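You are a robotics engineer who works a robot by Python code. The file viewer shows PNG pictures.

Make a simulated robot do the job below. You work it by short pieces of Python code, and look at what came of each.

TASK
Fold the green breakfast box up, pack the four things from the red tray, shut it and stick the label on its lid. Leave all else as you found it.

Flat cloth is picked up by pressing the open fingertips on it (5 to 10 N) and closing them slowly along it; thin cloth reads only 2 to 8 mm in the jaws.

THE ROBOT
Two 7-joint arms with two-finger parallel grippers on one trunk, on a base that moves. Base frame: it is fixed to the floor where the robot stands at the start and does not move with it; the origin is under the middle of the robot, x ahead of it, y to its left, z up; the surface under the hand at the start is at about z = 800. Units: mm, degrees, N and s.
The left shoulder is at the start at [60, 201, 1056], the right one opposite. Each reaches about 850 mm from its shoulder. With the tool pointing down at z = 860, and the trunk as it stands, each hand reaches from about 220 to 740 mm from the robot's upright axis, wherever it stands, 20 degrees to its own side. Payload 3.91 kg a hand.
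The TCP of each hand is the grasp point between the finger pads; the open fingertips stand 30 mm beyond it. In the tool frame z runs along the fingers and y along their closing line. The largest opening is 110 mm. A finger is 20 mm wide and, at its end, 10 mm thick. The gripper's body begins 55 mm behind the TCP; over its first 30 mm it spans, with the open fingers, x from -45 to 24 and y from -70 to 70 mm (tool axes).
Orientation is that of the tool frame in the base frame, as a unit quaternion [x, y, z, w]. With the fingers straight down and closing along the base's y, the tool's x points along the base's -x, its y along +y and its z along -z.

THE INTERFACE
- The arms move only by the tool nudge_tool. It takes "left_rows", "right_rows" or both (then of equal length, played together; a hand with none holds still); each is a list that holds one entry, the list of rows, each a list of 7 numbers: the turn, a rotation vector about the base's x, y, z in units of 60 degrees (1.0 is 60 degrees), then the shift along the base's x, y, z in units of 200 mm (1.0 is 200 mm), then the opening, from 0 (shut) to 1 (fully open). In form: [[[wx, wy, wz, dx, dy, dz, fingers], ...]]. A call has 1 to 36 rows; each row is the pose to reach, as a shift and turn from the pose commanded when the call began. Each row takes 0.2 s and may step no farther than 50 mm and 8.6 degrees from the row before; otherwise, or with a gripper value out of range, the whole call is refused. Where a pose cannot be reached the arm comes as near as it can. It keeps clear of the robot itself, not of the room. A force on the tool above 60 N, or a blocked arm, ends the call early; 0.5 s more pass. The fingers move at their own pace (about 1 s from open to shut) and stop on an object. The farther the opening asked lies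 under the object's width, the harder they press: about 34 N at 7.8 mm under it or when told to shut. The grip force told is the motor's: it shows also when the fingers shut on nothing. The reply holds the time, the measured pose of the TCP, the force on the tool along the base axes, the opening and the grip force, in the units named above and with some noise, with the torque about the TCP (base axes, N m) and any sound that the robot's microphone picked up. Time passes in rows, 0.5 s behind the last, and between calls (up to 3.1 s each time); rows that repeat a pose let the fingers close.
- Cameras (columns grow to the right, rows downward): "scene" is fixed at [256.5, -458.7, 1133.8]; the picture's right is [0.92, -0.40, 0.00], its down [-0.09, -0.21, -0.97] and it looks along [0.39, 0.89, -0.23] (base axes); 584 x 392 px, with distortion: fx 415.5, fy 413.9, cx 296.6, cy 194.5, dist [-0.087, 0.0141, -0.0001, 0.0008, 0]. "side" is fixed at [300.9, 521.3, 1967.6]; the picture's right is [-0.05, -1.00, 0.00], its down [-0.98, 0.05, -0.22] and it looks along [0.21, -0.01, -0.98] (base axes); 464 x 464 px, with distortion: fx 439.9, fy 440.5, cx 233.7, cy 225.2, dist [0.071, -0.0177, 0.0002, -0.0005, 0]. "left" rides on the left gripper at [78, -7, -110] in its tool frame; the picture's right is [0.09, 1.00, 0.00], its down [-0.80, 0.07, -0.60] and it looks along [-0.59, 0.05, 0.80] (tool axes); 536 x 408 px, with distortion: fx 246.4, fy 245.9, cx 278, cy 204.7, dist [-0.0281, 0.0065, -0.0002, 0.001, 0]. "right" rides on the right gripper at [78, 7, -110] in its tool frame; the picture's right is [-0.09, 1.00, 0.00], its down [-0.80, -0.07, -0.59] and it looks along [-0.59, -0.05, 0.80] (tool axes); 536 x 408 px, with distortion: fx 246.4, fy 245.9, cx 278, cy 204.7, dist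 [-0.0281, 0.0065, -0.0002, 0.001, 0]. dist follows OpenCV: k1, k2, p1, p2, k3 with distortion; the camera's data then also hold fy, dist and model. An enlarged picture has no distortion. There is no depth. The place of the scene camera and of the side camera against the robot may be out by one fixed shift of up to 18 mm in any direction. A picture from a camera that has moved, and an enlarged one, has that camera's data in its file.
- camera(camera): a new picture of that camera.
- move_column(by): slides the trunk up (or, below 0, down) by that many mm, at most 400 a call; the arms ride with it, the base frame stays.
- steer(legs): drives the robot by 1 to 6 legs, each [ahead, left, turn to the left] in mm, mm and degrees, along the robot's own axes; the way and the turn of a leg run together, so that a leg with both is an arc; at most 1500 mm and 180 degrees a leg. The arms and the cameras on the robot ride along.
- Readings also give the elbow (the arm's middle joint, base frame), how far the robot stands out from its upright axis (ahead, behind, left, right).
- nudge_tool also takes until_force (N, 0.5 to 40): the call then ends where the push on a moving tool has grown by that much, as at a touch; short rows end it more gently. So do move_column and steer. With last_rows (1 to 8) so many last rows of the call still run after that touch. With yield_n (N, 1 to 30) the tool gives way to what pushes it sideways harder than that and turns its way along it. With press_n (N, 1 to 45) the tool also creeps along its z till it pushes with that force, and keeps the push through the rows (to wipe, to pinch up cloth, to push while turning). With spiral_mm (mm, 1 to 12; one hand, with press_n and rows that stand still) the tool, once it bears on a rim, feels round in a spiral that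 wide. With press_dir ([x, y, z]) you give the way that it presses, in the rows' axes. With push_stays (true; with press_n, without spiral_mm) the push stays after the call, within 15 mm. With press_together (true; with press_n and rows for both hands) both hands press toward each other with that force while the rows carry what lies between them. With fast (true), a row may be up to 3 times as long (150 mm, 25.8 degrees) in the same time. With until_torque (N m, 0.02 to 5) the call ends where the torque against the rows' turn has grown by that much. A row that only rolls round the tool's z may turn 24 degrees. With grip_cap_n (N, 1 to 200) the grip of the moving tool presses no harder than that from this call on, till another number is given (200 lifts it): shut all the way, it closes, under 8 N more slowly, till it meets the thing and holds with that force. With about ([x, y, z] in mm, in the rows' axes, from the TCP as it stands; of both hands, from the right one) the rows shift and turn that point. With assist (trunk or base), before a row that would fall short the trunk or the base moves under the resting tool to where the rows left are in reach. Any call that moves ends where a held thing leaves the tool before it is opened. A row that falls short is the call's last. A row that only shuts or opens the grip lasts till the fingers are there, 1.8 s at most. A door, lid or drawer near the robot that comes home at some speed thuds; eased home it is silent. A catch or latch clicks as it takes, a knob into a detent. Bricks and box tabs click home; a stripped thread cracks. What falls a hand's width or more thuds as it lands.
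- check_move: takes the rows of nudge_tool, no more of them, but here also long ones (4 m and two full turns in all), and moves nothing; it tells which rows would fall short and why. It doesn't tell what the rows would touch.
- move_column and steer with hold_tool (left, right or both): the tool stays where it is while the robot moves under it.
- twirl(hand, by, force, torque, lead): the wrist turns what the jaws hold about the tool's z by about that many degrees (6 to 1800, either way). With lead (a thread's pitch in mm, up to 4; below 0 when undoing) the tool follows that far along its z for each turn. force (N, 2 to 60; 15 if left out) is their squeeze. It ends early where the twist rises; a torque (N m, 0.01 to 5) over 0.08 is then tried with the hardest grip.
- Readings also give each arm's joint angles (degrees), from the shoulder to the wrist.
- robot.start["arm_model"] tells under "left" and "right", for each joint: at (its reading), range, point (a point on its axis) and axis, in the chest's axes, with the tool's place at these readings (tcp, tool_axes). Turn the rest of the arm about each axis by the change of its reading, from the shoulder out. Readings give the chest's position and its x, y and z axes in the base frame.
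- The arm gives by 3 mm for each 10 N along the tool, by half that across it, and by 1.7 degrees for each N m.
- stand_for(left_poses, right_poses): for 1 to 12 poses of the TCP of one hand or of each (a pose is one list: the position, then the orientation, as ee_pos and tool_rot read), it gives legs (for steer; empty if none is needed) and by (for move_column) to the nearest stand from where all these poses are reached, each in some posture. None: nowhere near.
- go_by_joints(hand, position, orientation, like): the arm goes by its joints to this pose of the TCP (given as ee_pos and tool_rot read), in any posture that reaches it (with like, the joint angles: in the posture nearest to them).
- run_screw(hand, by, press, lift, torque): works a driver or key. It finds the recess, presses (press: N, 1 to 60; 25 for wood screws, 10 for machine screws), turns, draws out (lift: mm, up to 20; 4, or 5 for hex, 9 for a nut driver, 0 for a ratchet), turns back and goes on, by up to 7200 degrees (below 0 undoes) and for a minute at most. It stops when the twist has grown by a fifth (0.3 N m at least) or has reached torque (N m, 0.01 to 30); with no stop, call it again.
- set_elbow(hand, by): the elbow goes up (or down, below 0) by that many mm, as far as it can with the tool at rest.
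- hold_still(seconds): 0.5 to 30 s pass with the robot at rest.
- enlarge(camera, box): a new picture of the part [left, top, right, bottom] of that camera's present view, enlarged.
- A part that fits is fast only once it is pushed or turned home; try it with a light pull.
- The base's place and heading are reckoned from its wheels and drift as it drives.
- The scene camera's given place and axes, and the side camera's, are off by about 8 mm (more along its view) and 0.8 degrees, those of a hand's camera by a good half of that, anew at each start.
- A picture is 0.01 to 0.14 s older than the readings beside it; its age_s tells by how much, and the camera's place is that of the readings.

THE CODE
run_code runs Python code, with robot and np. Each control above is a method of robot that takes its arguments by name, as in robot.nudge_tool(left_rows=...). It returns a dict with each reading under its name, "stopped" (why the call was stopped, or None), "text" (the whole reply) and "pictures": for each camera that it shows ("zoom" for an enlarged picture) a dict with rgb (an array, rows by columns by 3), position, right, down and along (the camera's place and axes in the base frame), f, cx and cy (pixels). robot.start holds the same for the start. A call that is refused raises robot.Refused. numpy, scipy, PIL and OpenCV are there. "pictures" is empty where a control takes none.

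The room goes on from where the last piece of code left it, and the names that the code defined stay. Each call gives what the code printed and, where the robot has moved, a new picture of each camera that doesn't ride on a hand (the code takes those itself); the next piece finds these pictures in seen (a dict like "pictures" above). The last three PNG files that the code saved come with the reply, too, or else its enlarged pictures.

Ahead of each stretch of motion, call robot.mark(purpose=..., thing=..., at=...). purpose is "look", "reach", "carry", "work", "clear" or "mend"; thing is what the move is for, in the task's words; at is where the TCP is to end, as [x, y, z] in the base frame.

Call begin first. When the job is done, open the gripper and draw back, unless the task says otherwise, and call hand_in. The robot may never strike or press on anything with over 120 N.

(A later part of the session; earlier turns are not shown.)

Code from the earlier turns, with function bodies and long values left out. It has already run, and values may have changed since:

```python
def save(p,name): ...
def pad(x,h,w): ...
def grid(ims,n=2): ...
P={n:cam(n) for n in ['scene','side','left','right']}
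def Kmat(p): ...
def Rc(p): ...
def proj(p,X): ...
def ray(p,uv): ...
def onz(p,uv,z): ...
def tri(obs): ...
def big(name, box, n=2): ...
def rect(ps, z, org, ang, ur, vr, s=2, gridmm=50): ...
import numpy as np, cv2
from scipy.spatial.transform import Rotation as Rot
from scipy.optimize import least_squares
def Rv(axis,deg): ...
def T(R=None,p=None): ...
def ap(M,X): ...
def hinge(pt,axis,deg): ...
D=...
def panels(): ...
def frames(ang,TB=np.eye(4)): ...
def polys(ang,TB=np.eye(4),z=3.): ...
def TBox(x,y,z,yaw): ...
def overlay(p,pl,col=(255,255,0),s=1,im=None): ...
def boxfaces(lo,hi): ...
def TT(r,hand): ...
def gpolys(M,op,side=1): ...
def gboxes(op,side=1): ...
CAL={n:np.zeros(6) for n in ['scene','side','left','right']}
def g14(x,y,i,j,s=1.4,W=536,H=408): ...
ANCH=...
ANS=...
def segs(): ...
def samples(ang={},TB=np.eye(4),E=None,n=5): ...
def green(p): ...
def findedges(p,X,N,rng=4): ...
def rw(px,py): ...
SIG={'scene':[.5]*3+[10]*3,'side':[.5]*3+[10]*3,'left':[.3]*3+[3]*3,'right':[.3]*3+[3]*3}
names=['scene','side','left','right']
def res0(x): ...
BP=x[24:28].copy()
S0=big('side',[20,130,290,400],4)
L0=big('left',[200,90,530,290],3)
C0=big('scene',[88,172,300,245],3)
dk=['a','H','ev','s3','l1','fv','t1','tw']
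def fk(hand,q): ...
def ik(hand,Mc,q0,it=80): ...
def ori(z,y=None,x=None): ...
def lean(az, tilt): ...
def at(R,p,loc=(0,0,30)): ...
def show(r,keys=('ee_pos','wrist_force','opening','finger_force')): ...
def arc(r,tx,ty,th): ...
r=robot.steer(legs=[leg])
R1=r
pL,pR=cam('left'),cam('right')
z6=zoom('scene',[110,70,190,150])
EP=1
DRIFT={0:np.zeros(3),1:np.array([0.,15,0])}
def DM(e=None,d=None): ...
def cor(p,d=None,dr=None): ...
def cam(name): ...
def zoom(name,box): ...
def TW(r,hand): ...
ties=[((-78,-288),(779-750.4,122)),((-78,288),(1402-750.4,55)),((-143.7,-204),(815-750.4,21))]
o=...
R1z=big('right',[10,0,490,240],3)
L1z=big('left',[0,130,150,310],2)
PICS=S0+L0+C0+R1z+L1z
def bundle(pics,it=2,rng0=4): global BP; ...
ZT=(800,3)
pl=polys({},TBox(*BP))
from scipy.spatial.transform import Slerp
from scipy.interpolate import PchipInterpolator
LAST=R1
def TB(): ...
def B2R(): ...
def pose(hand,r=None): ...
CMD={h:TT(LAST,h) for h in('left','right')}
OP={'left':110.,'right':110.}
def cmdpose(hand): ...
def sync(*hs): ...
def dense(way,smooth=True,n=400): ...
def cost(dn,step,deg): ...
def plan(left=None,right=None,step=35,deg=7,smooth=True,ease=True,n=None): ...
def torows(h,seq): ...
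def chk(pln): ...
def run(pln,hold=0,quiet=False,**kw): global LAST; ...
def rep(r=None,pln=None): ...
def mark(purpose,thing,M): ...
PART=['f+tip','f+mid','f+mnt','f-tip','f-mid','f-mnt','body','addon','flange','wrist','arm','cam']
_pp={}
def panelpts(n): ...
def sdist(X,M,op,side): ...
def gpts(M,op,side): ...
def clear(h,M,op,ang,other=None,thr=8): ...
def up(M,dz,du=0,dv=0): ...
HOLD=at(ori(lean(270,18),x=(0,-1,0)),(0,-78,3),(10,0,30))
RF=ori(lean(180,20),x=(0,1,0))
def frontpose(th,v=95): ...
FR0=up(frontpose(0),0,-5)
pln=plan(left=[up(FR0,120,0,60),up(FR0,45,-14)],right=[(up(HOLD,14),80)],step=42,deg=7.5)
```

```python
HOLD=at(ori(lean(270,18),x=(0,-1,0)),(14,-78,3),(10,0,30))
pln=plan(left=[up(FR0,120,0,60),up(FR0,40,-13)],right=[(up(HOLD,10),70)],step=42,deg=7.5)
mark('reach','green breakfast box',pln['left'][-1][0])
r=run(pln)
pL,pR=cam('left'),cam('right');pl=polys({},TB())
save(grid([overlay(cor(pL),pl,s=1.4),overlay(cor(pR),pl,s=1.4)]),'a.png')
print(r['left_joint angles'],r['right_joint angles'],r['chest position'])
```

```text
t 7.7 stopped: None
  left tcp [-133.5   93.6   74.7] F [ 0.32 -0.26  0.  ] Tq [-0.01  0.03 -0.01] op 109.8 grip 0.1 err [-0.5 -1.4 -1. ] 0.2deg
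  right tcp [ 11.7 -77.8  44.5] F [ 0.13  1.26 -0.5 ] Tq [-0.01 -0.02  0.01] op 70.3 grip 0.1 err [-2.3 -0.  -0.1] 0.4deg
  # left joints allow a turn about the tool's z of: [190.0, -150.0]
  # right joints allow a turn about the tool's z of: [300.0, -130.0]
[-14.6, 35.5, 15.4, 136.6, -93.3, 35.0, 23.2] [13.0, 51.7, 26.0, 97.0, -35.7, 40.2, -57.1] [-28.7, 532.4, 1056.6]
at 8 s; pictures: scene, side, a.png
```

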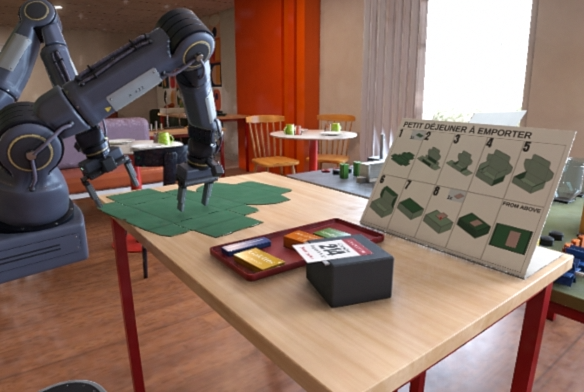

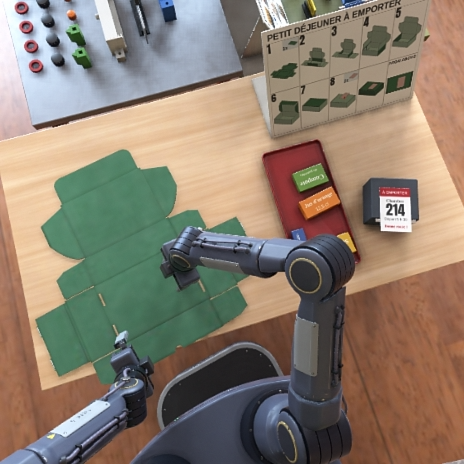

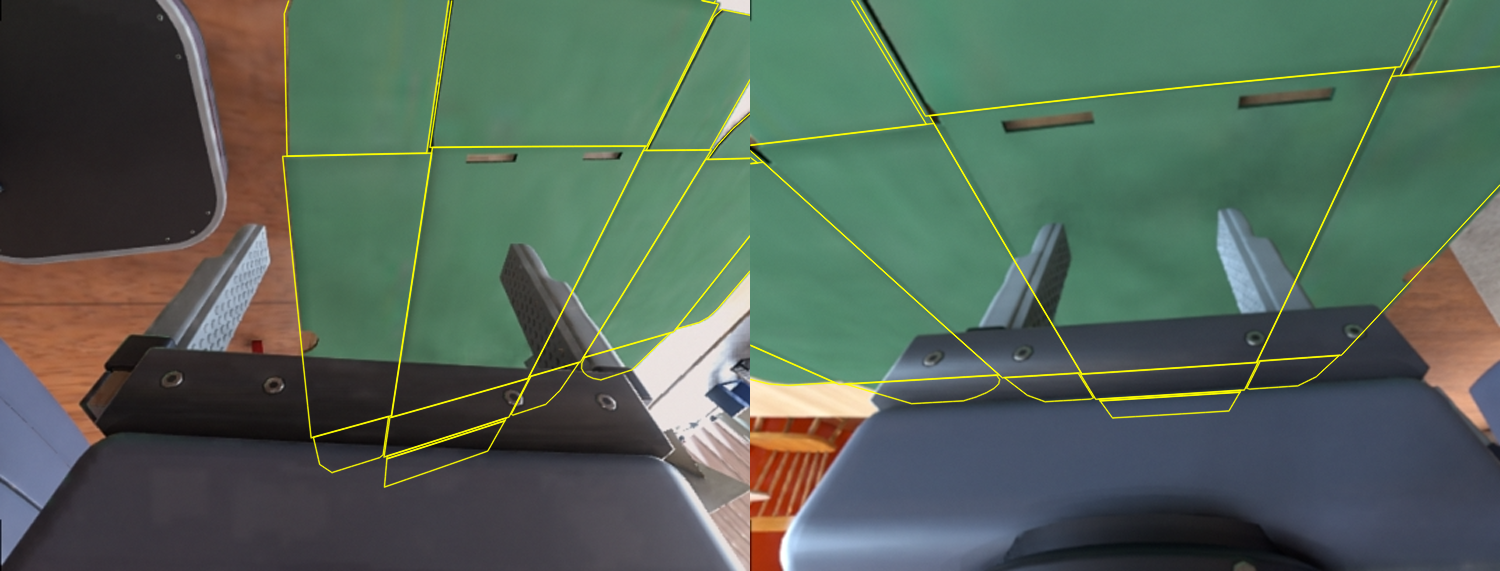

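```python
L2z=big('left',[180,0,536,250],3);R2z=big('right',[0,0,536,280],3)
sync('left','right')
mark('work','green breakfast box',HOLD)
r=run(plan(right=[up(HOLD,-4)],step=4,ease=False),until_force=4)
M=pose('right');print('tip',ap(M,[10,40,30]),ap(M,[10,-40,30]))
```

```text
t 9.2 stopped: stopped in row 4 (right hand): the force on the tool changed by as much as was asked; the commanded pose now lies on the row's line, as far along as the tool got
  left tcp [-133.5   93.7   74.6] F [ 0.39  0.37 -0.2 ] Tq [-0.03 -0.01  0.  ] op 109.8 grip 0.0 
  right tcp [ 13.7 -76.6  35.2] F [0.66 0.25 0.  ] Tq [-0.05 -0.03 -0.01] op 70.3 grip 0.1 err [-0.3  1.2  4.6] 0.4deg
  # right joints allow a turn about the tool's z of: [300.0, -130.0]
  # stopped in row 4 (right hand): the force on the tool changed by as much as was asked; the commanded pose now lies on the row's line, as far along as the tool got
tip [-26.30521035 -76.96555808   3.59875741] [ 53.69474551 -77.03911365   3.55810628]
at 9 s; pictures: scene, side, 169_zoom.png, 170_zoom.png, 171_zoom.png
```

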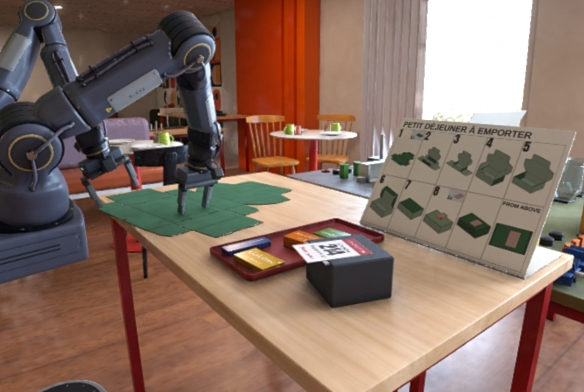

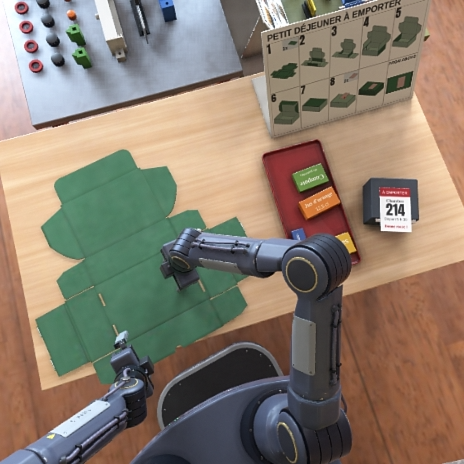

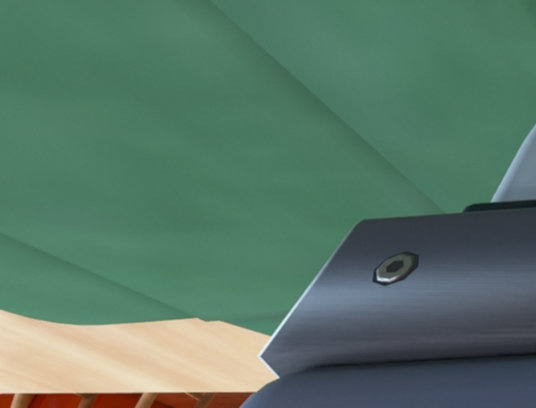

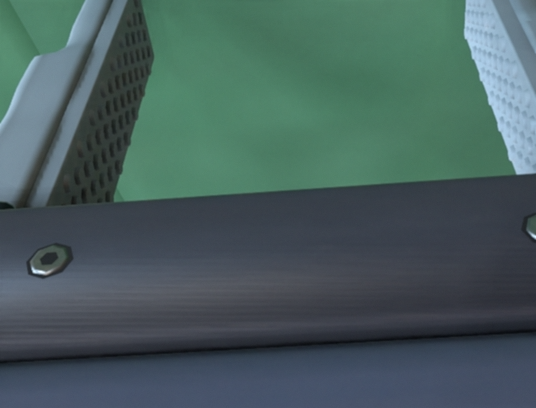

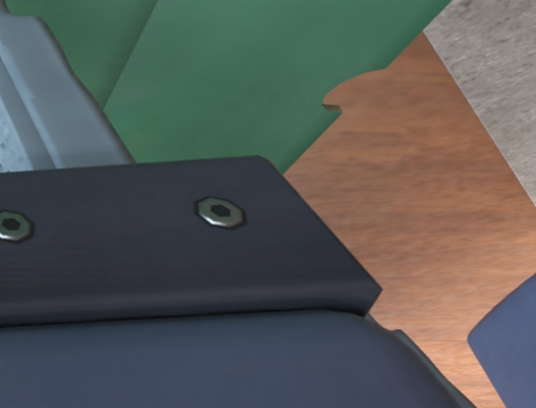

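```python
r=run({'right':[(cmdpose('right'),70)]*5},press_n=20,press_dir=[0,0,-1],push_stays=True)
M=pose('right');print('tip',ap(M,[10,40,30]),ap(M,[10,-40,30]))
D.update(su0=26.5,su1=61.3,sv0=119.0,sv1=123.8);dk=['a','H','ev','s3','l1','fv','t1','tw','su0','su1','sv0','sv1']
_segs=segs
def slotsegs():
    E=[]
    for s in(1,-1):
        for g in(1,-1):
            c=[np.array([g*u,s*v]) for u,v in((D['su0'],D['sv0']),(D['su1'],D['sv0']),(D['su1'],D['sv1']),(D['su0'],D['sv1']))]
            for i in range(4): E.append(('slot',c[i],c[(i+1)%4],np.mean(c,0)))
    return E
def segs(): return _segs()+slotsegs()
def samples(ang={},TB=np.eye(4),E=None,n=5):
    F=frames(ang,TB);Pn=panels();X=[];N=[]
    for e in (E or segs()):
        nm,p0,p1=e[:3];t=(p1-p0)/np.linalg.norm(p1-p0);nn=np.array([t[1],-t[0]])
        if nm=='slot':
            nm='base'
            if nn@(e[3]-p0)<0: nn=-nn
        elif nn@(p0-np.mean(Pn[nm][3],0))<0: nn=-nn
        k=n if np.linalg.norm(p1-p0)>10 else 2
        fs=np.linspace(.15,.85,k) if k>2 else [.4,.6]
        q=p0+np.outer(fs,p1-p0);X+=list(ap(F[nm],np.c_[q,np.full(k,3.)]));N+=[[F[nm][:3,:3]@[*t,0],F[nm][:3,:3]@[*nn,0]]]*k
    return np.array(X),np.array(N)
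PICS=S0+L0+C0+R1z+L1z+L2z+R2z
bundle(PICS,3,2)
pl=polys({},TB())
save(grid([overlay(cor(pL),pl,s=1.4),overlay(cor(pR),pl,s=1.4)]),'a.png')
rep()
```

```text
t 10.3 stopped: None
  left tcp [-133.8   93.8   74.4] F [ 0.18 -0.08  0.  ] Tq [ 0.01  0.02 -0.03] op 109.8 grip 0.1 
  right tcp [ 14.2 -76.7  34.8] F [-4.5  -0.49 19.6 ] Tq [-0.01  0.13 -0.01] op 69.9 grip 0.1 err [ 0.5 -0.1 -0.4] 0.2deg
  # right joints allow a turn about the tool's z of: [300.0, -130.0]
tip [-25.78981436 -76.99057587   3.17416253] [ 54.21014451 -77.07144511   3.18056156]
side 7 0.19; side 15 0.15; side 10 0.15; side 18 0.28; side 42 0.44; side 21 0.18; side 32 0.15; side 28 0.37; side 20 0.58; side 30 0.25; side 21 0.13; side 32 0.26; side 8 0.23; left 11 0.14; left 18 0.57; left 35 0.36; left 68 0.35; left 28 0.5; left 36 0.29; left 44 0.39; left 12 0.32; scene 46 0.31; scene 34 0.14; scene 28 0.3; scene 70 0.4; scene 26 0.32; scene 51 0.39; scene 23 0.71; scene 31 0.42; scene 26 0.28; right 48 0.24; right 11 0.35; right 24 0.11; right 46 0.14; right 25 0.31; right 20 0.13; right 27 0.19; right 12 0.32; right 28 0.18; left 21 0.93; left 16 0.89; left 8 0.62; left 1 1.63; left 6 0.57; left 7 0.23; left 5 0.38; left 18 0.53; left 19 0.5; left 5 0.22; left 13 0.28; right 16 1.39; right 14 1.89; right 14 1.57; right 4 1.09; right 10 0.8; right 3 0.42; 
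{'scene': array([ 0.87, -0.12, -0.02,  9.48,  2.53, -1.42]), 'side': array([-3.100e-01,  1.000e-02,  3.800e-01, -6.600e+00, -7.410e+00,
        1.049e+01]), 'left': array([ 0.39,  0.08, -0.08,  1.84, -4.82, -0.22]), 'right': array([ 0.14, -0.02, -0.01, -0.8 ,  4.71, -2.24])} [403.23 733.48 799.75  25.13] [-4.97 13.82  0.78] 81.14457639129972 1383 {'a': 83.2, 'b': 127.6, 'H': 77.8, 'fw': 124.6, 'ev': 203.7, 's1': 206.0, 's2': 212.5, 's3': 287.7, 'l1': 326.2, 'lw': 117.2, 'fv': 185.0, 't1': 396.8, 'tw': 111.8, 'hz': 1.5, 'th': 3.0, 'su0': 27.0, 'su1': 61.8, 'sv0': 118.9, 'sv1': 123.4}
box in reported frame [408.1 719.5 799.7] 24.345317867523555
t 10.3 stopped: None
  left tcp [-133.5   93.7   73.7] F [ 0.18 -0.08  0.  ] Tq [ 0.01  0.02 -0.03] op 109.8 grip 0.1 
  right tcp [ 14.5 -76.7  34.1] F [-4.5  -0.49 19.6 ] Tq [-0.01  0.13 -0.01] op 69.9 grip 0.1 
  # right joints allow a turn about the tool's z of: [300.0, -130.0]
at 10 s; pictures: scene, side, a.png
```

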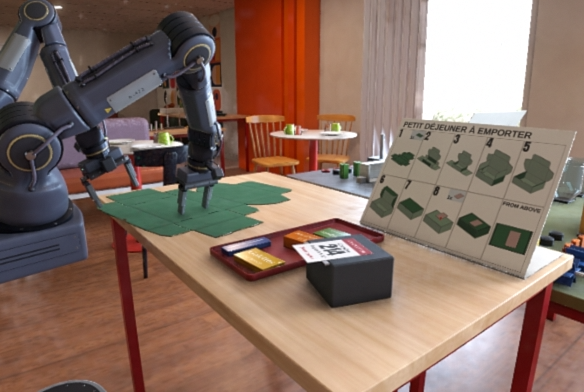

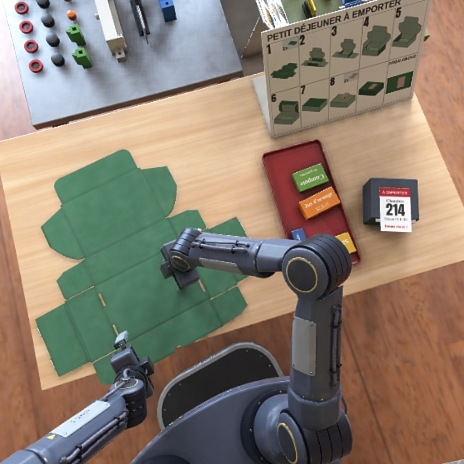

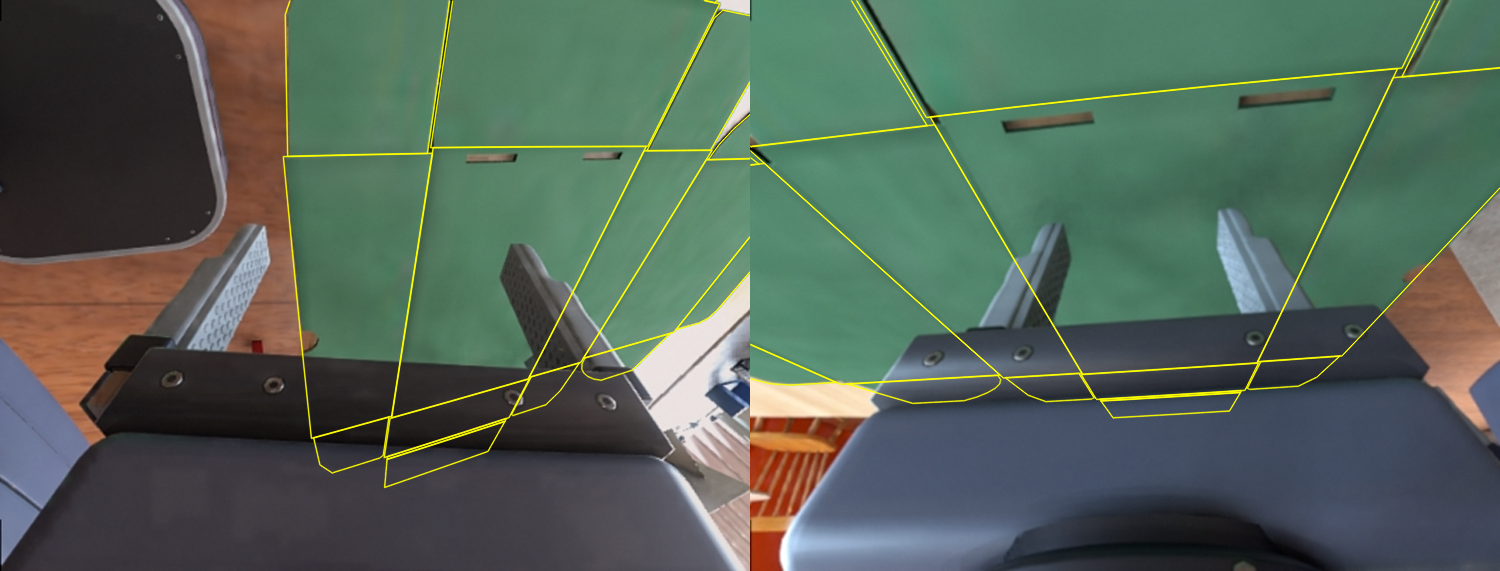

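```python
sync('left')
p1=plan(left=[up(frontpose(0),3,-5),up(frontpose(0),-2,-1)],step=16)
seq=p1['left']+[(frontpose(th),110) for th in (3,8,14,21,29,37,45,53,61,69,77,85,93,100,106,110)]
mark('work','front wall of the green breakfast box',seq[-1][0])
r=run({'left':seq},hold=3)
def boxzoom(name,ang={},pad=8,keys=None):
    pl=polys(ang,TB());X=np.vstack([v for k,v in pl.items() if keys is None or k in keys]);uv=proj(cor(P[name]),X)
    h,w=P[name]['rgb'].shape[:2];lo=np.maximum(uv.min(0)-pad,0);hi=np.minimum(uv.max(0)+pad,[w,h]);return zoom(name,[*lo,*hi])
def look(ang,cams=('scene','side','left','right'),keys=None,fn='a.png',s=1.3,ov=True):
    global ZZ
    pl=polys(ang,TB()) if ov else {};ZZ={}
    for n in cams: ZZ[n]=boxzoom(n,ang,keys=keys) if n in('scene','side') else cam(n)
    save(grid([overlay(cor(z),pl,s=s) for z in ZZ.values()]),fn)
ANG={'F':110};look(ANG,keys=['F','eFL','eFR','base'])
```

```text
t 15.0 stopped: None
  left tcp [-22.   95.7 111.8] F [-3.38 -0.67  3.6 ] Tq [-0.07  0.25 -0.01] op 109.8 grip 0.1 err [-1.3  0.7  0.9] 0.5deg
  right tcp [ 15.6 -77.6  35.2] F [-2.88 -1.99 20.9 ] Tq [-0.05  0.16 -0.39] op 70.0 grip 0.1 
  # left joints allow a turn about the tool's z of: [160.0, -300.0]
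at 15 s; pictures: scene, side, a.png
```

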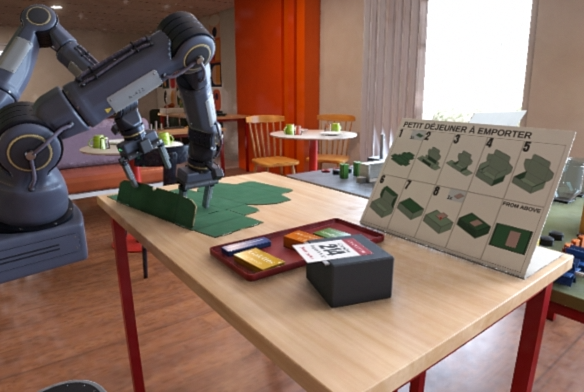

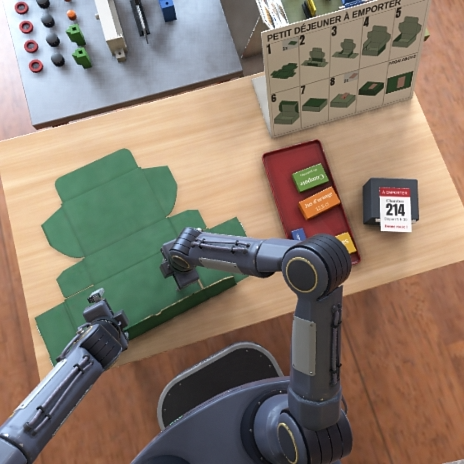

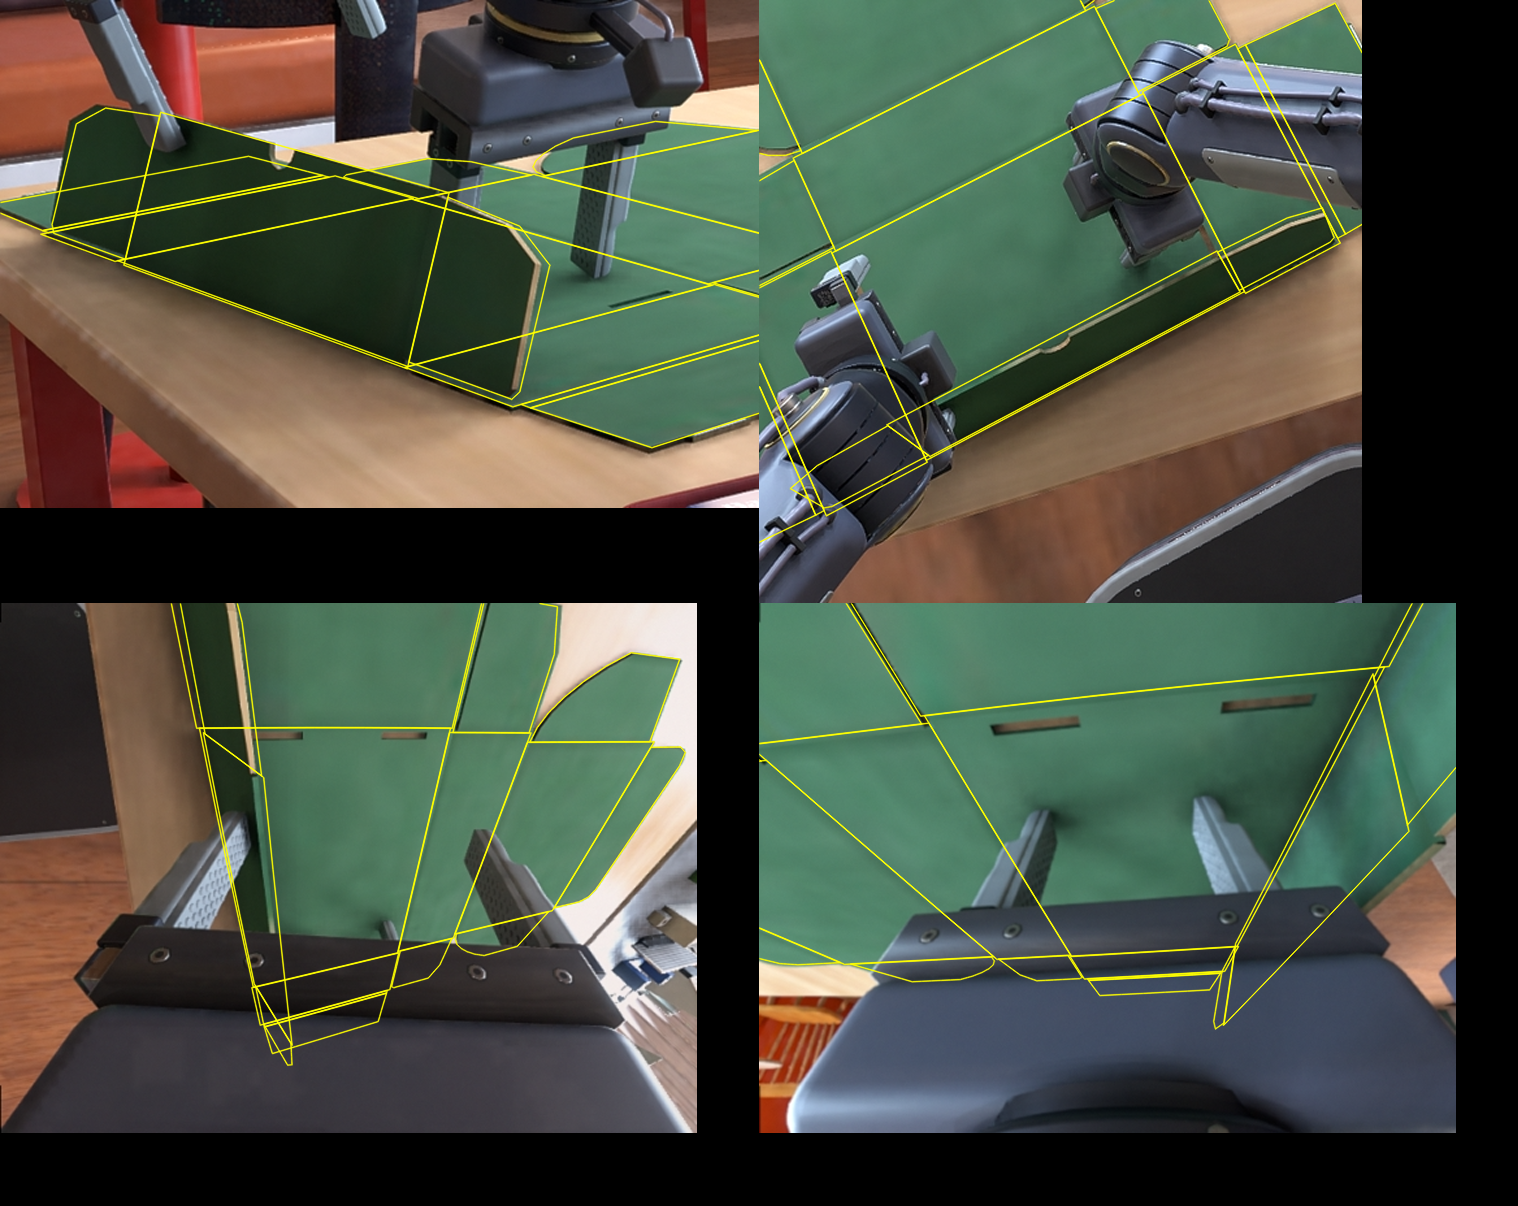

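```python
seq=[(frontpose(th),110) for th in (104,95,86,78,73)]
mark('clear','front wall of the green breakfast box',seq[-1][0])
r=run({'left':seq},hold=2)
ANG={'F':80};look(ANG,keys=['F','eFL','eFR','base'])
```

```text
t 16.5 stopped: None
  left tcp [-63.4  94.7 112.1] F [0.49 0.11 0.  ] Tq [-0.03 -0.01  0.01] op 109.8 grip 0.1 err [-1.  -0.3  1. ] 0.2deg
  right tcp [ 15.7 -77.6  35.2] F [-2.5  -1.39 20.8 ] Tq [-0.06  0.15 -0.38] op 70.0 grip 0.0 
  # left joints allow a turn about the tool's z of: [170.0, -300.0]
at 17 s; pictures: scene, side, a.png
```

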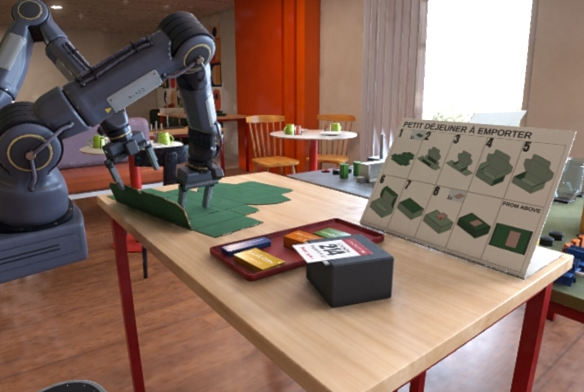

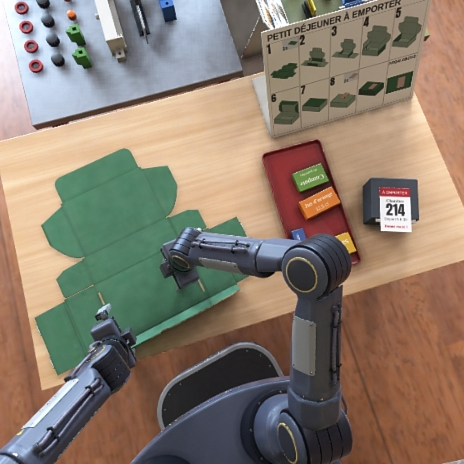

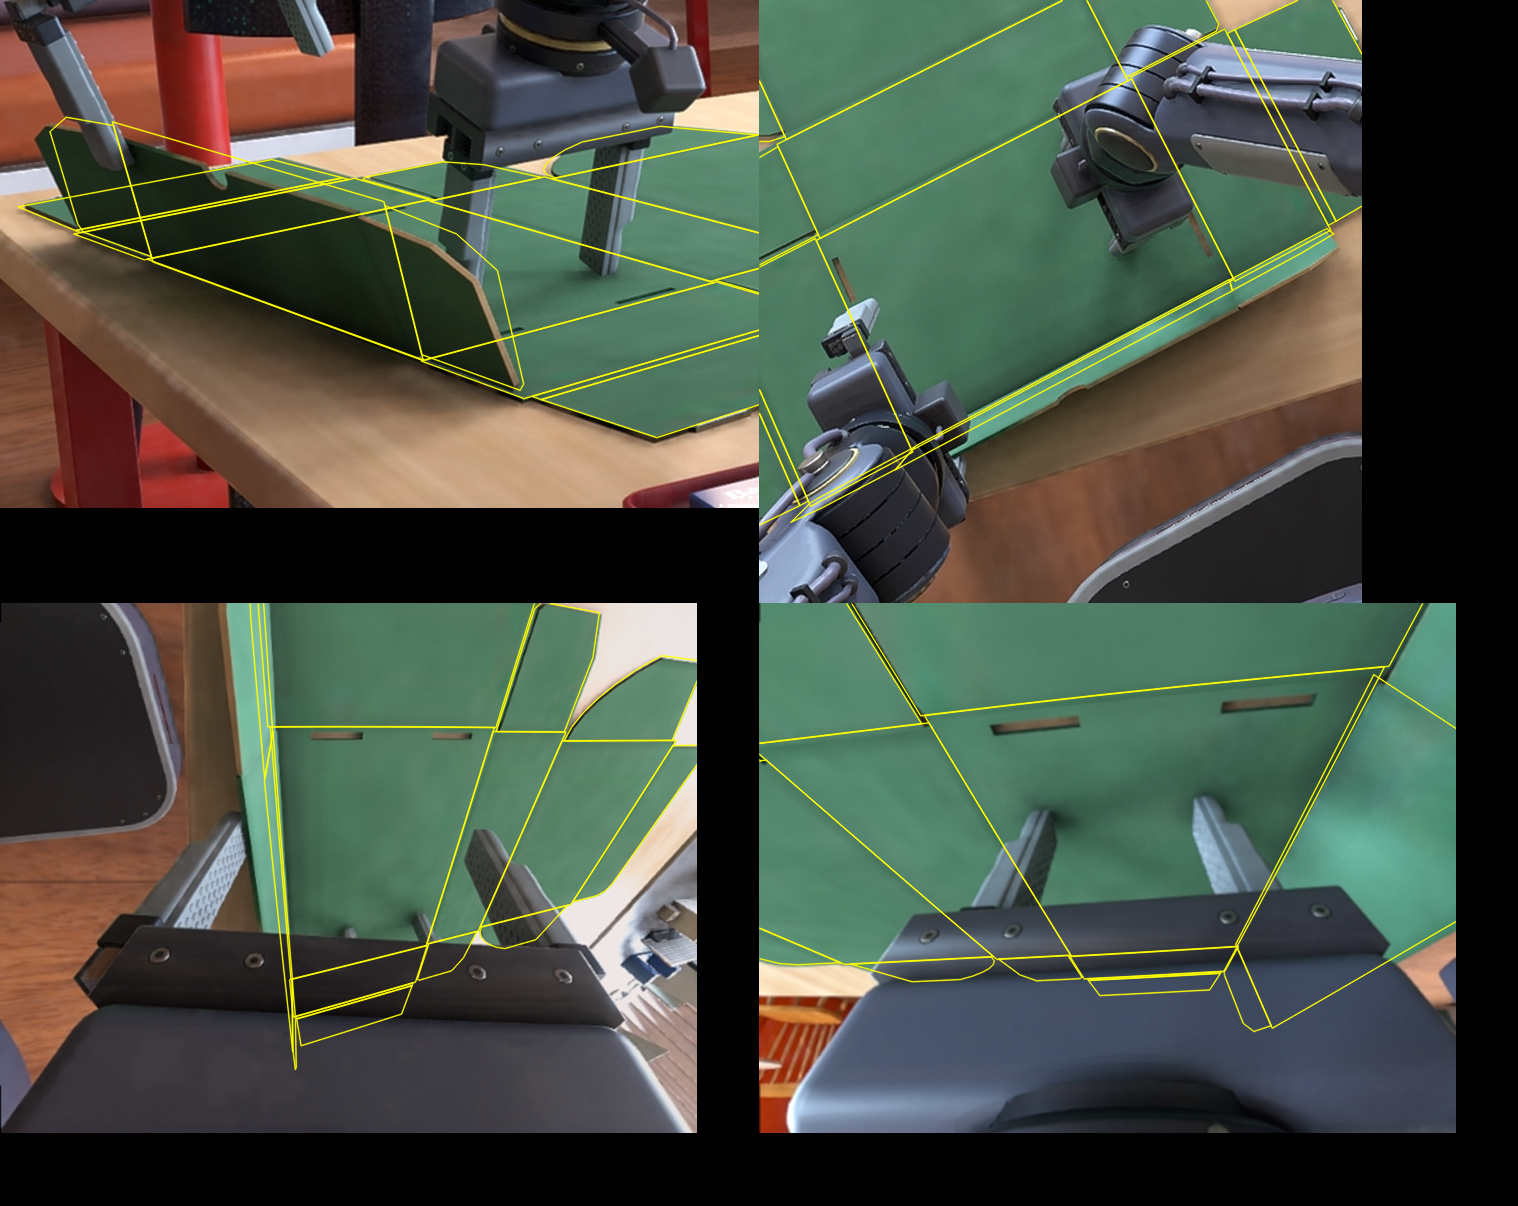

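```python
def grad(p):
    if 'gx' not in p:
        f=np.sqrt(p['rgb'].astype(np.float32)+4);f=cv2.GaussianBlur(f,(0,0),1.2)
        p['gx']=cv2.Sobel(f,cv2.CV_32F,1,0)/8;p['gy']=cv2.Sobel(f,cv2.CV_32F,0,1)/8
    return p['gx'],p['gy']
def edgepts(n):
    par,pt,ax,poly=panels()[n];poly=np.array(poly,float);X=[];Tt=[]
    hs=[(pt,ax)] if par else []
    hs+=[(v[1],v[2]) for v in panels().values() if v[0]==n]
    for i in range(len(poly)):
        a,b=poly[i],poly[(i+1)%len(poly)]
        if any(all(np.linalg.norm(np.cross(np.r_[q,0]-np.r_[h[0][:2],0],h[1]))<.01 for q in(a,b)) for h in hs): continue
        k=max(2,int(np.linalg.norm(b-a)/5));q=a+np.outer((np.arange(k)+.5)/k,b-a)
        for z in(0,D['th']): X+=list(np.c_[q,np.full(k,z)]);Tt+=[np.r_[(b-a)/np.linalg.norm(b-a),0]]*k
    return np.array(X).reshape(-1,3),np.array(Tt).reshape(-1,3)
def escore(pics,ang,keys,bp=None):
    F=frames(ang,TBox(*(BP if bp is None else bp)));X=[];Tt=[]
    for n in keys:
        x,t=edgepts(n);X.append(ap(F[n],x));Tt.append(t@F[n][:3,:3].T)
    X=np.vstack(X);Tt=np.vstack(Tt);s=0
    for p in pics:
        q=cor(p);gx,gy=grad(p);h,w=gx.shape[:2];a=proj(q,X);t=proj(q,X+Tt)-a;t/=np.linalg.norm(t,axis=1)[:,None]+1e-9
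        m=(a[:,0]>0)&(a[:,0]<w-1)&(a[:,1]>0)&(a[:,1]<h-1)&((X-q['position'])@q['along']>20)
        if not m.any(): continue
        a32=a[m].astype(np.float32);G1=cv2.remap(gx,a32[:,:1],a32[:,1:],cv2.INTER_LINEAR)[:,0];G2=cv2.remap(gy,a32[:,:1],a32[:,1:],cv2.INTER_LINEAR)[:,0]
        gn=np.linalg.norm(G1*t[m,1:2]-G2*t[m,0:1],axis=1);gt=np.linalg.norm(G1*t[m,0:1]+G2*t[m,1:2],axis=1)
        s+=np.tanh(np.maximum(gn-gt,0)/.8).sum()
    return s
def sweep(pics,ang,k,keys=None,rng=25,st=.5):
    vs=np.arange(-rng,rng+.01,st)+ang.get(k,0);sc=np.array([escore(pics,{**ang,k:v},keys or [k]) for v in vs]);ang[k]=float(vs[sc.argmax()])
    return ang[k],round(float(sc.max()),1),round(float(np.median(sc)),1)
def fitpose(pics,E,ang={},rng=4,upd=True):
    global BP
    bp=BP.copy()
    for k in range(3):
        X,N=samples(ang,TBox(*bp),E,7);ob=[(cor(p),findedges(p,X,N,rng if k==0 else 2)) for p in pics]
        ob=[(q,np.array([e[0] for e in f]),np.array([e[1] for e in f]),np.array([e[2] for e in f])) for q,f in ob if f]
        X0,_=samples(ang,np.eye(4),E,7)
        def res(x):
            X=ap(TBox(x[0],x[1],bp[2],x[2]),X0);return np.concatenate([((proj(q,X[ii])-uv)*nn).sum(1) for q,ii,uv,nn in ob])
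        o=least_squares(res,bp[[0,1,3]],loss='cauchy',f_scale=1.);bp[[0,1,3]]=o.x
    print('pose',bp.round(2),'moved',(TB()[:3,:3].T@(bp[:3]-BP[:3])).round(1),round(bp[3]-BP[3],2),'n',len(o.fun),'med',np.median(np.abs(o.fun)).round(2))
    if upd: BP=bp
def segsof(*ks): return [e for e in segs() if e[0] in ks]
fitpose(big('side',[20,130,290,400],3),segsof('slot','IL','IR','eBL','eBR','fL','fR','tuck'))
zs=[zoom('scene',[110,175,170,225]),zoom('scene',[150,185,210,240]),zoom('side',[130,270,250,350])]
ANG={'F':70};print(sweep(zs,ANG,'F'),sweep(zs,ANG,'eFR',rng=8),sweep(zs,ANG,'eFL',rng=8))
save(grid([overlay(cor(z),polys(ANG,TB()),s=1.3) for z in zs+[cam('left')]]),'a.png')
```

```text
pose [404.9  734.62 799.75  24.6 ] moved [2.  0.3 0. ] -0.53 n 159 med 0.19
(71.5, 163.3, 16.6) (-0.5, 120.9, 56.5) (-2.0, 43.1, 18.8)
at 17 s; pictures: a.png
```

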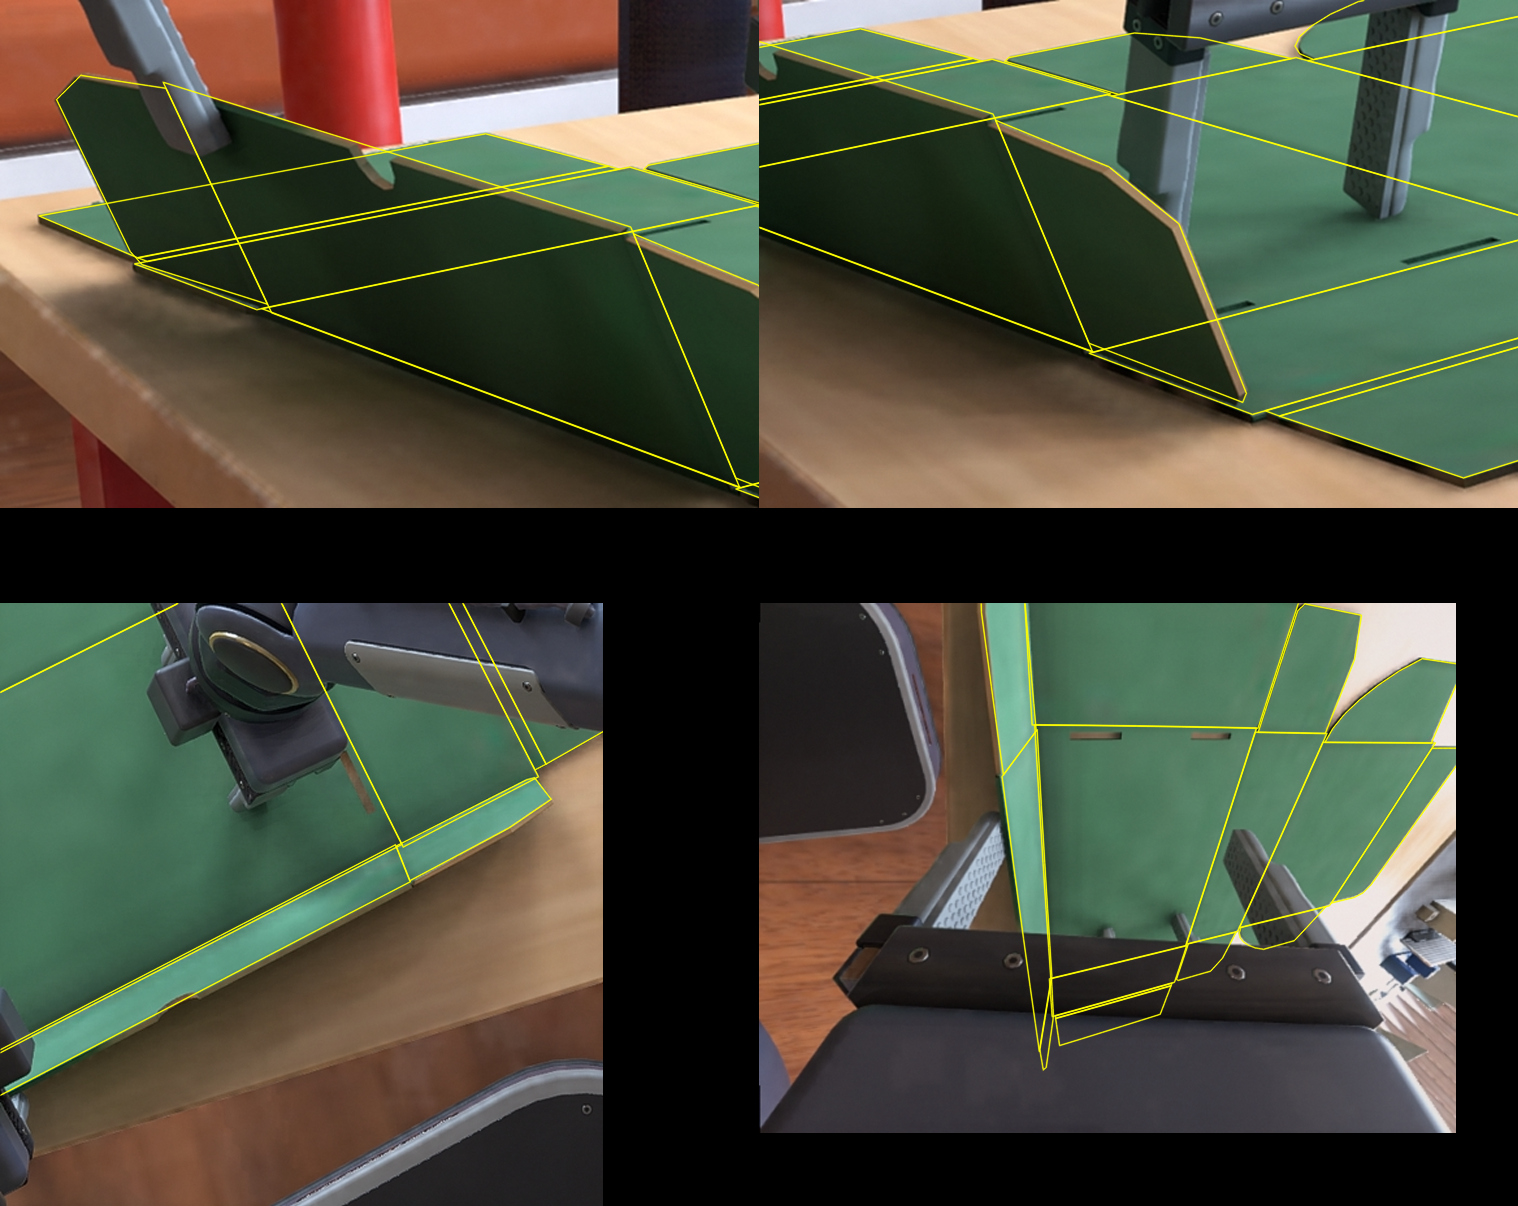

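```python
seq=[(frontpose(th),110) for th in (78,87,97,106,114,121,125,127)]
mark('work','front wall of the green breakfast box',seq[-1][0])
r=run({'left':seq},hold=2)
zs=[zoom('scene',[110,175,170,225]),zoom('scene',[150,185,210,240]),zoom('side',[130,270,250,350])]
ANG={'F':123};print(sweep(zs,ANG,'F',['F','eFR']),sweep(zs,ANG,'eFR',rng=8))
seq=[(frontpose(th),110) for th in (121,110,99,89,83)]
mark('clear','front wall of the green breakfast box',seq[-1][0])
r=run({'left':seq})
fitpose(big('side',[20,130,290,400],3),segsof('slot','IL','IR','eBL','eBR','fL','fR','tuck'))
zs=[zoom('scene',[110,175,170,225]),zoom('scene',[150,185,210,240]),zoom('side',[130,270,250,350])]
ANG={'F':88};print(sweep(zs,ANG,'F',['F','eFR']),sweep(zs,ANG,'eFR',rng=8))
save(grid([overlay(cor(z),polys(ANG,TB()),s=1.3) for z in zs+[cam('left')]]),'a.png')
```

```text
t 18.6 stopped: None
  left tcp [ -6.5  95.9 103. ] F [-2.85  1.48  3.5 ] Tq [ 0.01  0.24 -0.03] op 109.8 grip 0.0 err [-3.1  0.9  1. ] 0.4deg
  right tcp [ 14.5 -77.8  35.2] F [-2.14 -2.12 21.2 ] Tq [-0.07  0.13 -0.37] op 70.0 grip 0.1 
  # left joints allow a turn about the tool's z of: [160.0, -300.0]
(125.5, 273.7, 74.3) (0.0, 94.7, 72.2)
t 19.9 stopped: None
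  left tcp [-51.5  95.4 115.6] F [ 0.03  0.31 -0.1 ] Tq [0.02 0.   0.01] op 109.8 grip 0.0 err [-0.2  0.4  1.9] 0.1deg
  right tcp [ 14.5 -77.8  35.2] F [-3.41 -1.78 20.7 ] Tq [-0.08  0.1  -0.36] op 70.0 grip 0.1 
  # left joints allow a turn about the tool's z of: [160.0, -300.0]
pose [404.92 734.64 799.75  24.6 ] moved [0. 0. 0.] 0.0 n 147 med 0.18
(83.5, 302.1, 57.9) (0.0, 128.0, 70.2)
at 20 s; pictures: scene, side, a.png
```

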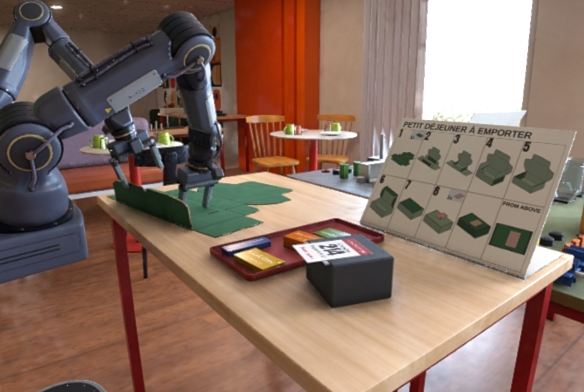

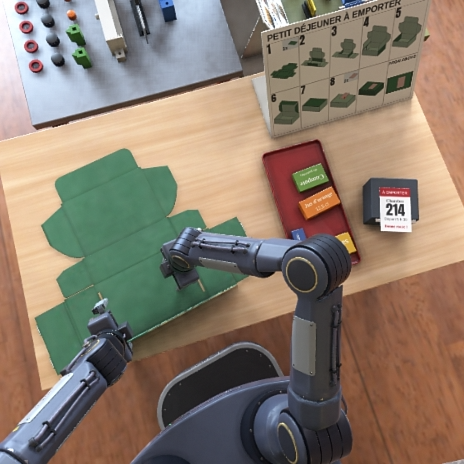

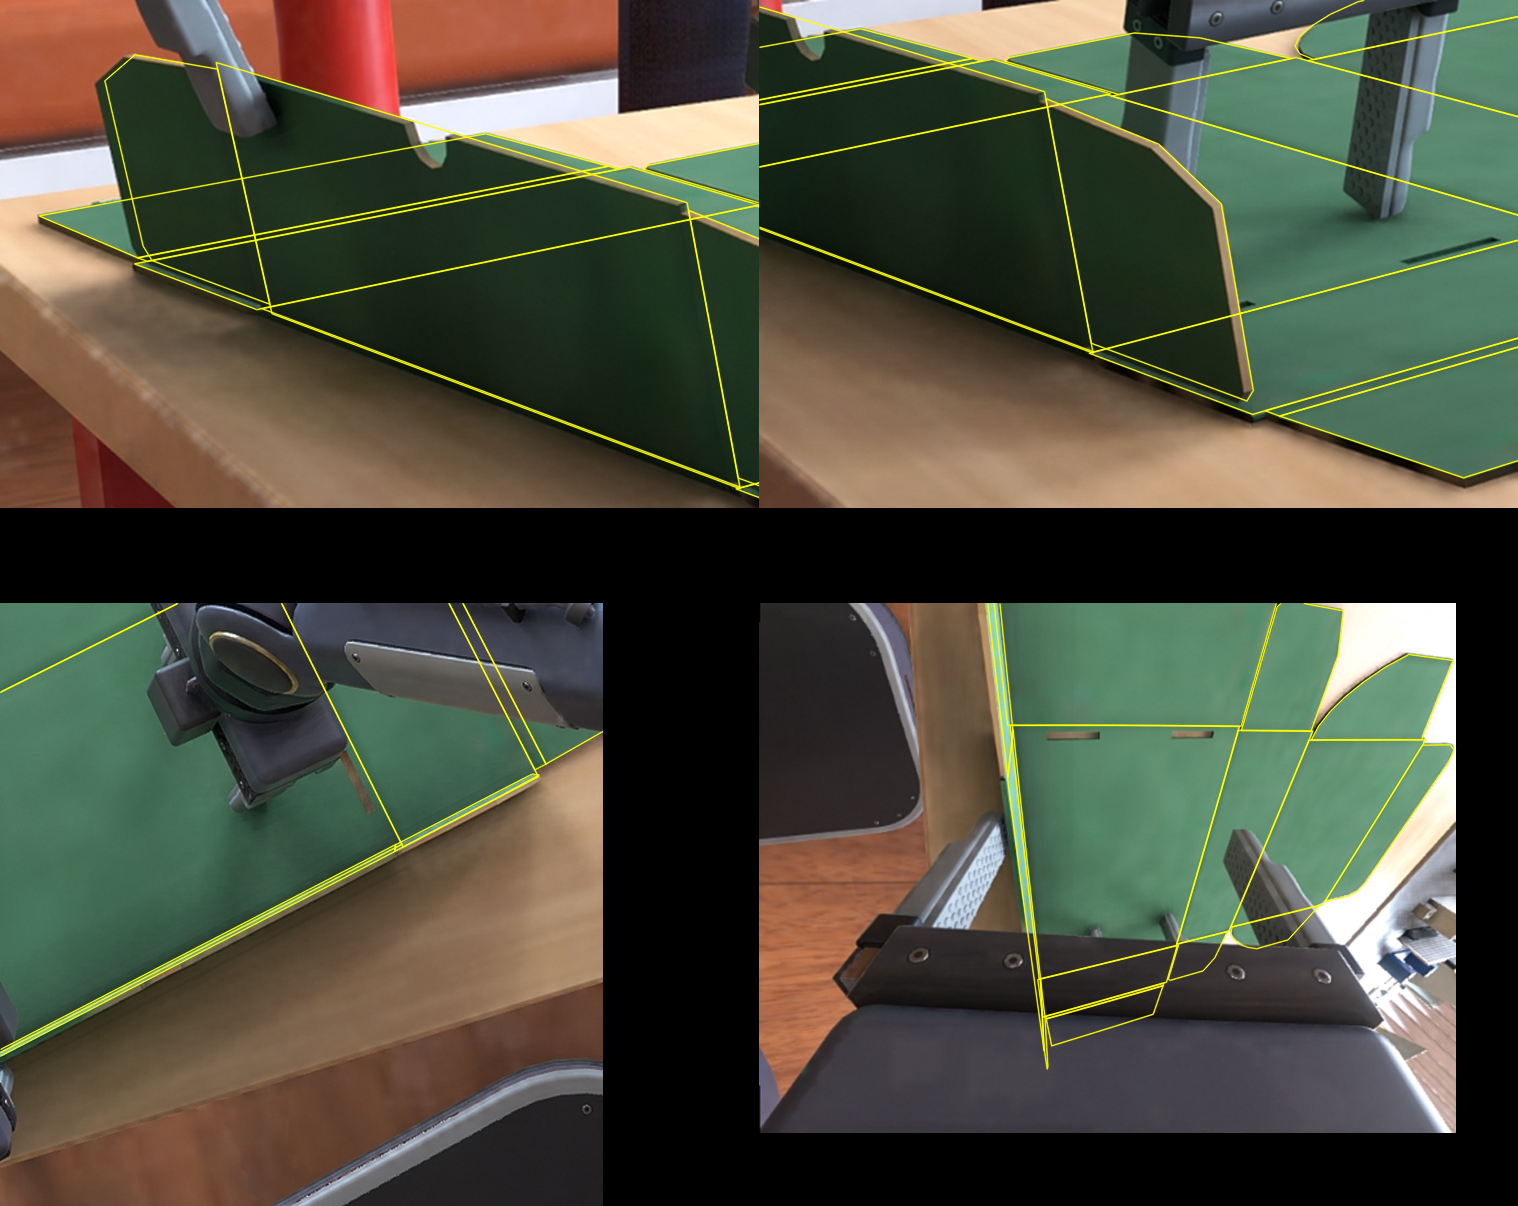

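```python
for hz in (0,.75,1.5,2.25,3):
    D['hz']=hz;a_={'F':84};print(hz,sweep(zs,a_,'F',['F','eFR'],rng=3,st=.25))
D['hz']=1.5
for th in (2,2.5,3,3.5):
    D['th']=th;print('th',th,escore(zs+C0,ANG,['F','eFR','IR','eBR']).round(1))
D['th']=3.
HOLD2=at(ori(lean(270,8),x=(0,-1,0)),(0,-252,3),(10,0,30))
RE=ori(lean(90,2.5),x=(-1,0,0))
print(RE.round(2))
E0=at(RE,(117,209,0.4),(0,55,30))
L_=cmdpose('left');R_=cmdpose('right')
pln=plan(left=[up(L_,28,-4,4),up(E0,92,-90,-15),up(E0,40,-12),up(E0,8)],right=[up(R_,8),(up(HOLD2,18,3,60),110),up(HOLD2,6)],step=38,deg=7.5)
print(len(pln['left']));print(chk(pln))
for (a,oa),(b,ob) in list(zip(pln['left'],pln['right'])): print(a[:3,3].round(0),b[:3,3].round(0),clear('left',a,oa,ANG,(b,ob)),clear('right',b,ob,ANG))
```

```text
0 (84.25, 262.6, 212.1)
0.75 (84.25, 280.0, 204.3)
1.5 (83.5, 302.1, 216.4)
2.25 (83.75, 293.8, 220.9)
3 (83.0, 242.4, 220.8)
th 2 490.7
th 2.5 545.1
th 3 560.2
th 3.5 535.5
[[-1.    0.   -0.  ]
 [ 0.    1.   -0.04]
 [ 0.   -0.04 -1.  ]]
18
every row is in reach
[-54.  97. 132.] [ 13. -77.  40.] ['F/f-tip 6.1'] ['base/f+tip 5.0', 'base/f-tip 5.0', 'table 8.0']
[-55. 101. 142.] [ 13. -80.  45.] [] []
[-53. 104. 141.] [ 12. -90.  47.] [] []
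[-50. 108. 141.] [  11. -101.   49.] [] []
[-46. 111. 140.] [  10. -111.   50.] [] []
[-41. 114. 139.] [   8. -122.   51.] [] []
[-35. 117. 138.] [   7. -133.   51.] [] []
[-28. 121. 137.] [   6. -144.   51.] [] []
[-20. 124. 136.] [   5. -155.   52.] [] []
[-11. 127. 134.] [   5. -166.   52.] [] []
[ -2. 130. 132.] [   4. -177.   52.] [] []
[  7. 134. 130.] [   3. -188.   52.] [] []
[ 17. 137. 127.] [   2. -199.   51.] [] []
[ 29. 141. 124.] [   2. -209.   50.] [] []
[ 61. 149. 109.] [   1. -220.   47.] [] []
[ 91. 154.  88.] [   1. -231.   44.] [] []
[112. 155.  58.] [   0. -241.   42.] [] ['IR/f+tip 7.5', 'IR/f-tip 7.5']
[117. 155.  41.] [  -0. -246.   40.] ['eBL/f+tip 7.3', 'table 8.0'] ['IR/f+tip 6.1', 'IR/f-tip 6.1']
at 20 s; pictures: scene, side
```

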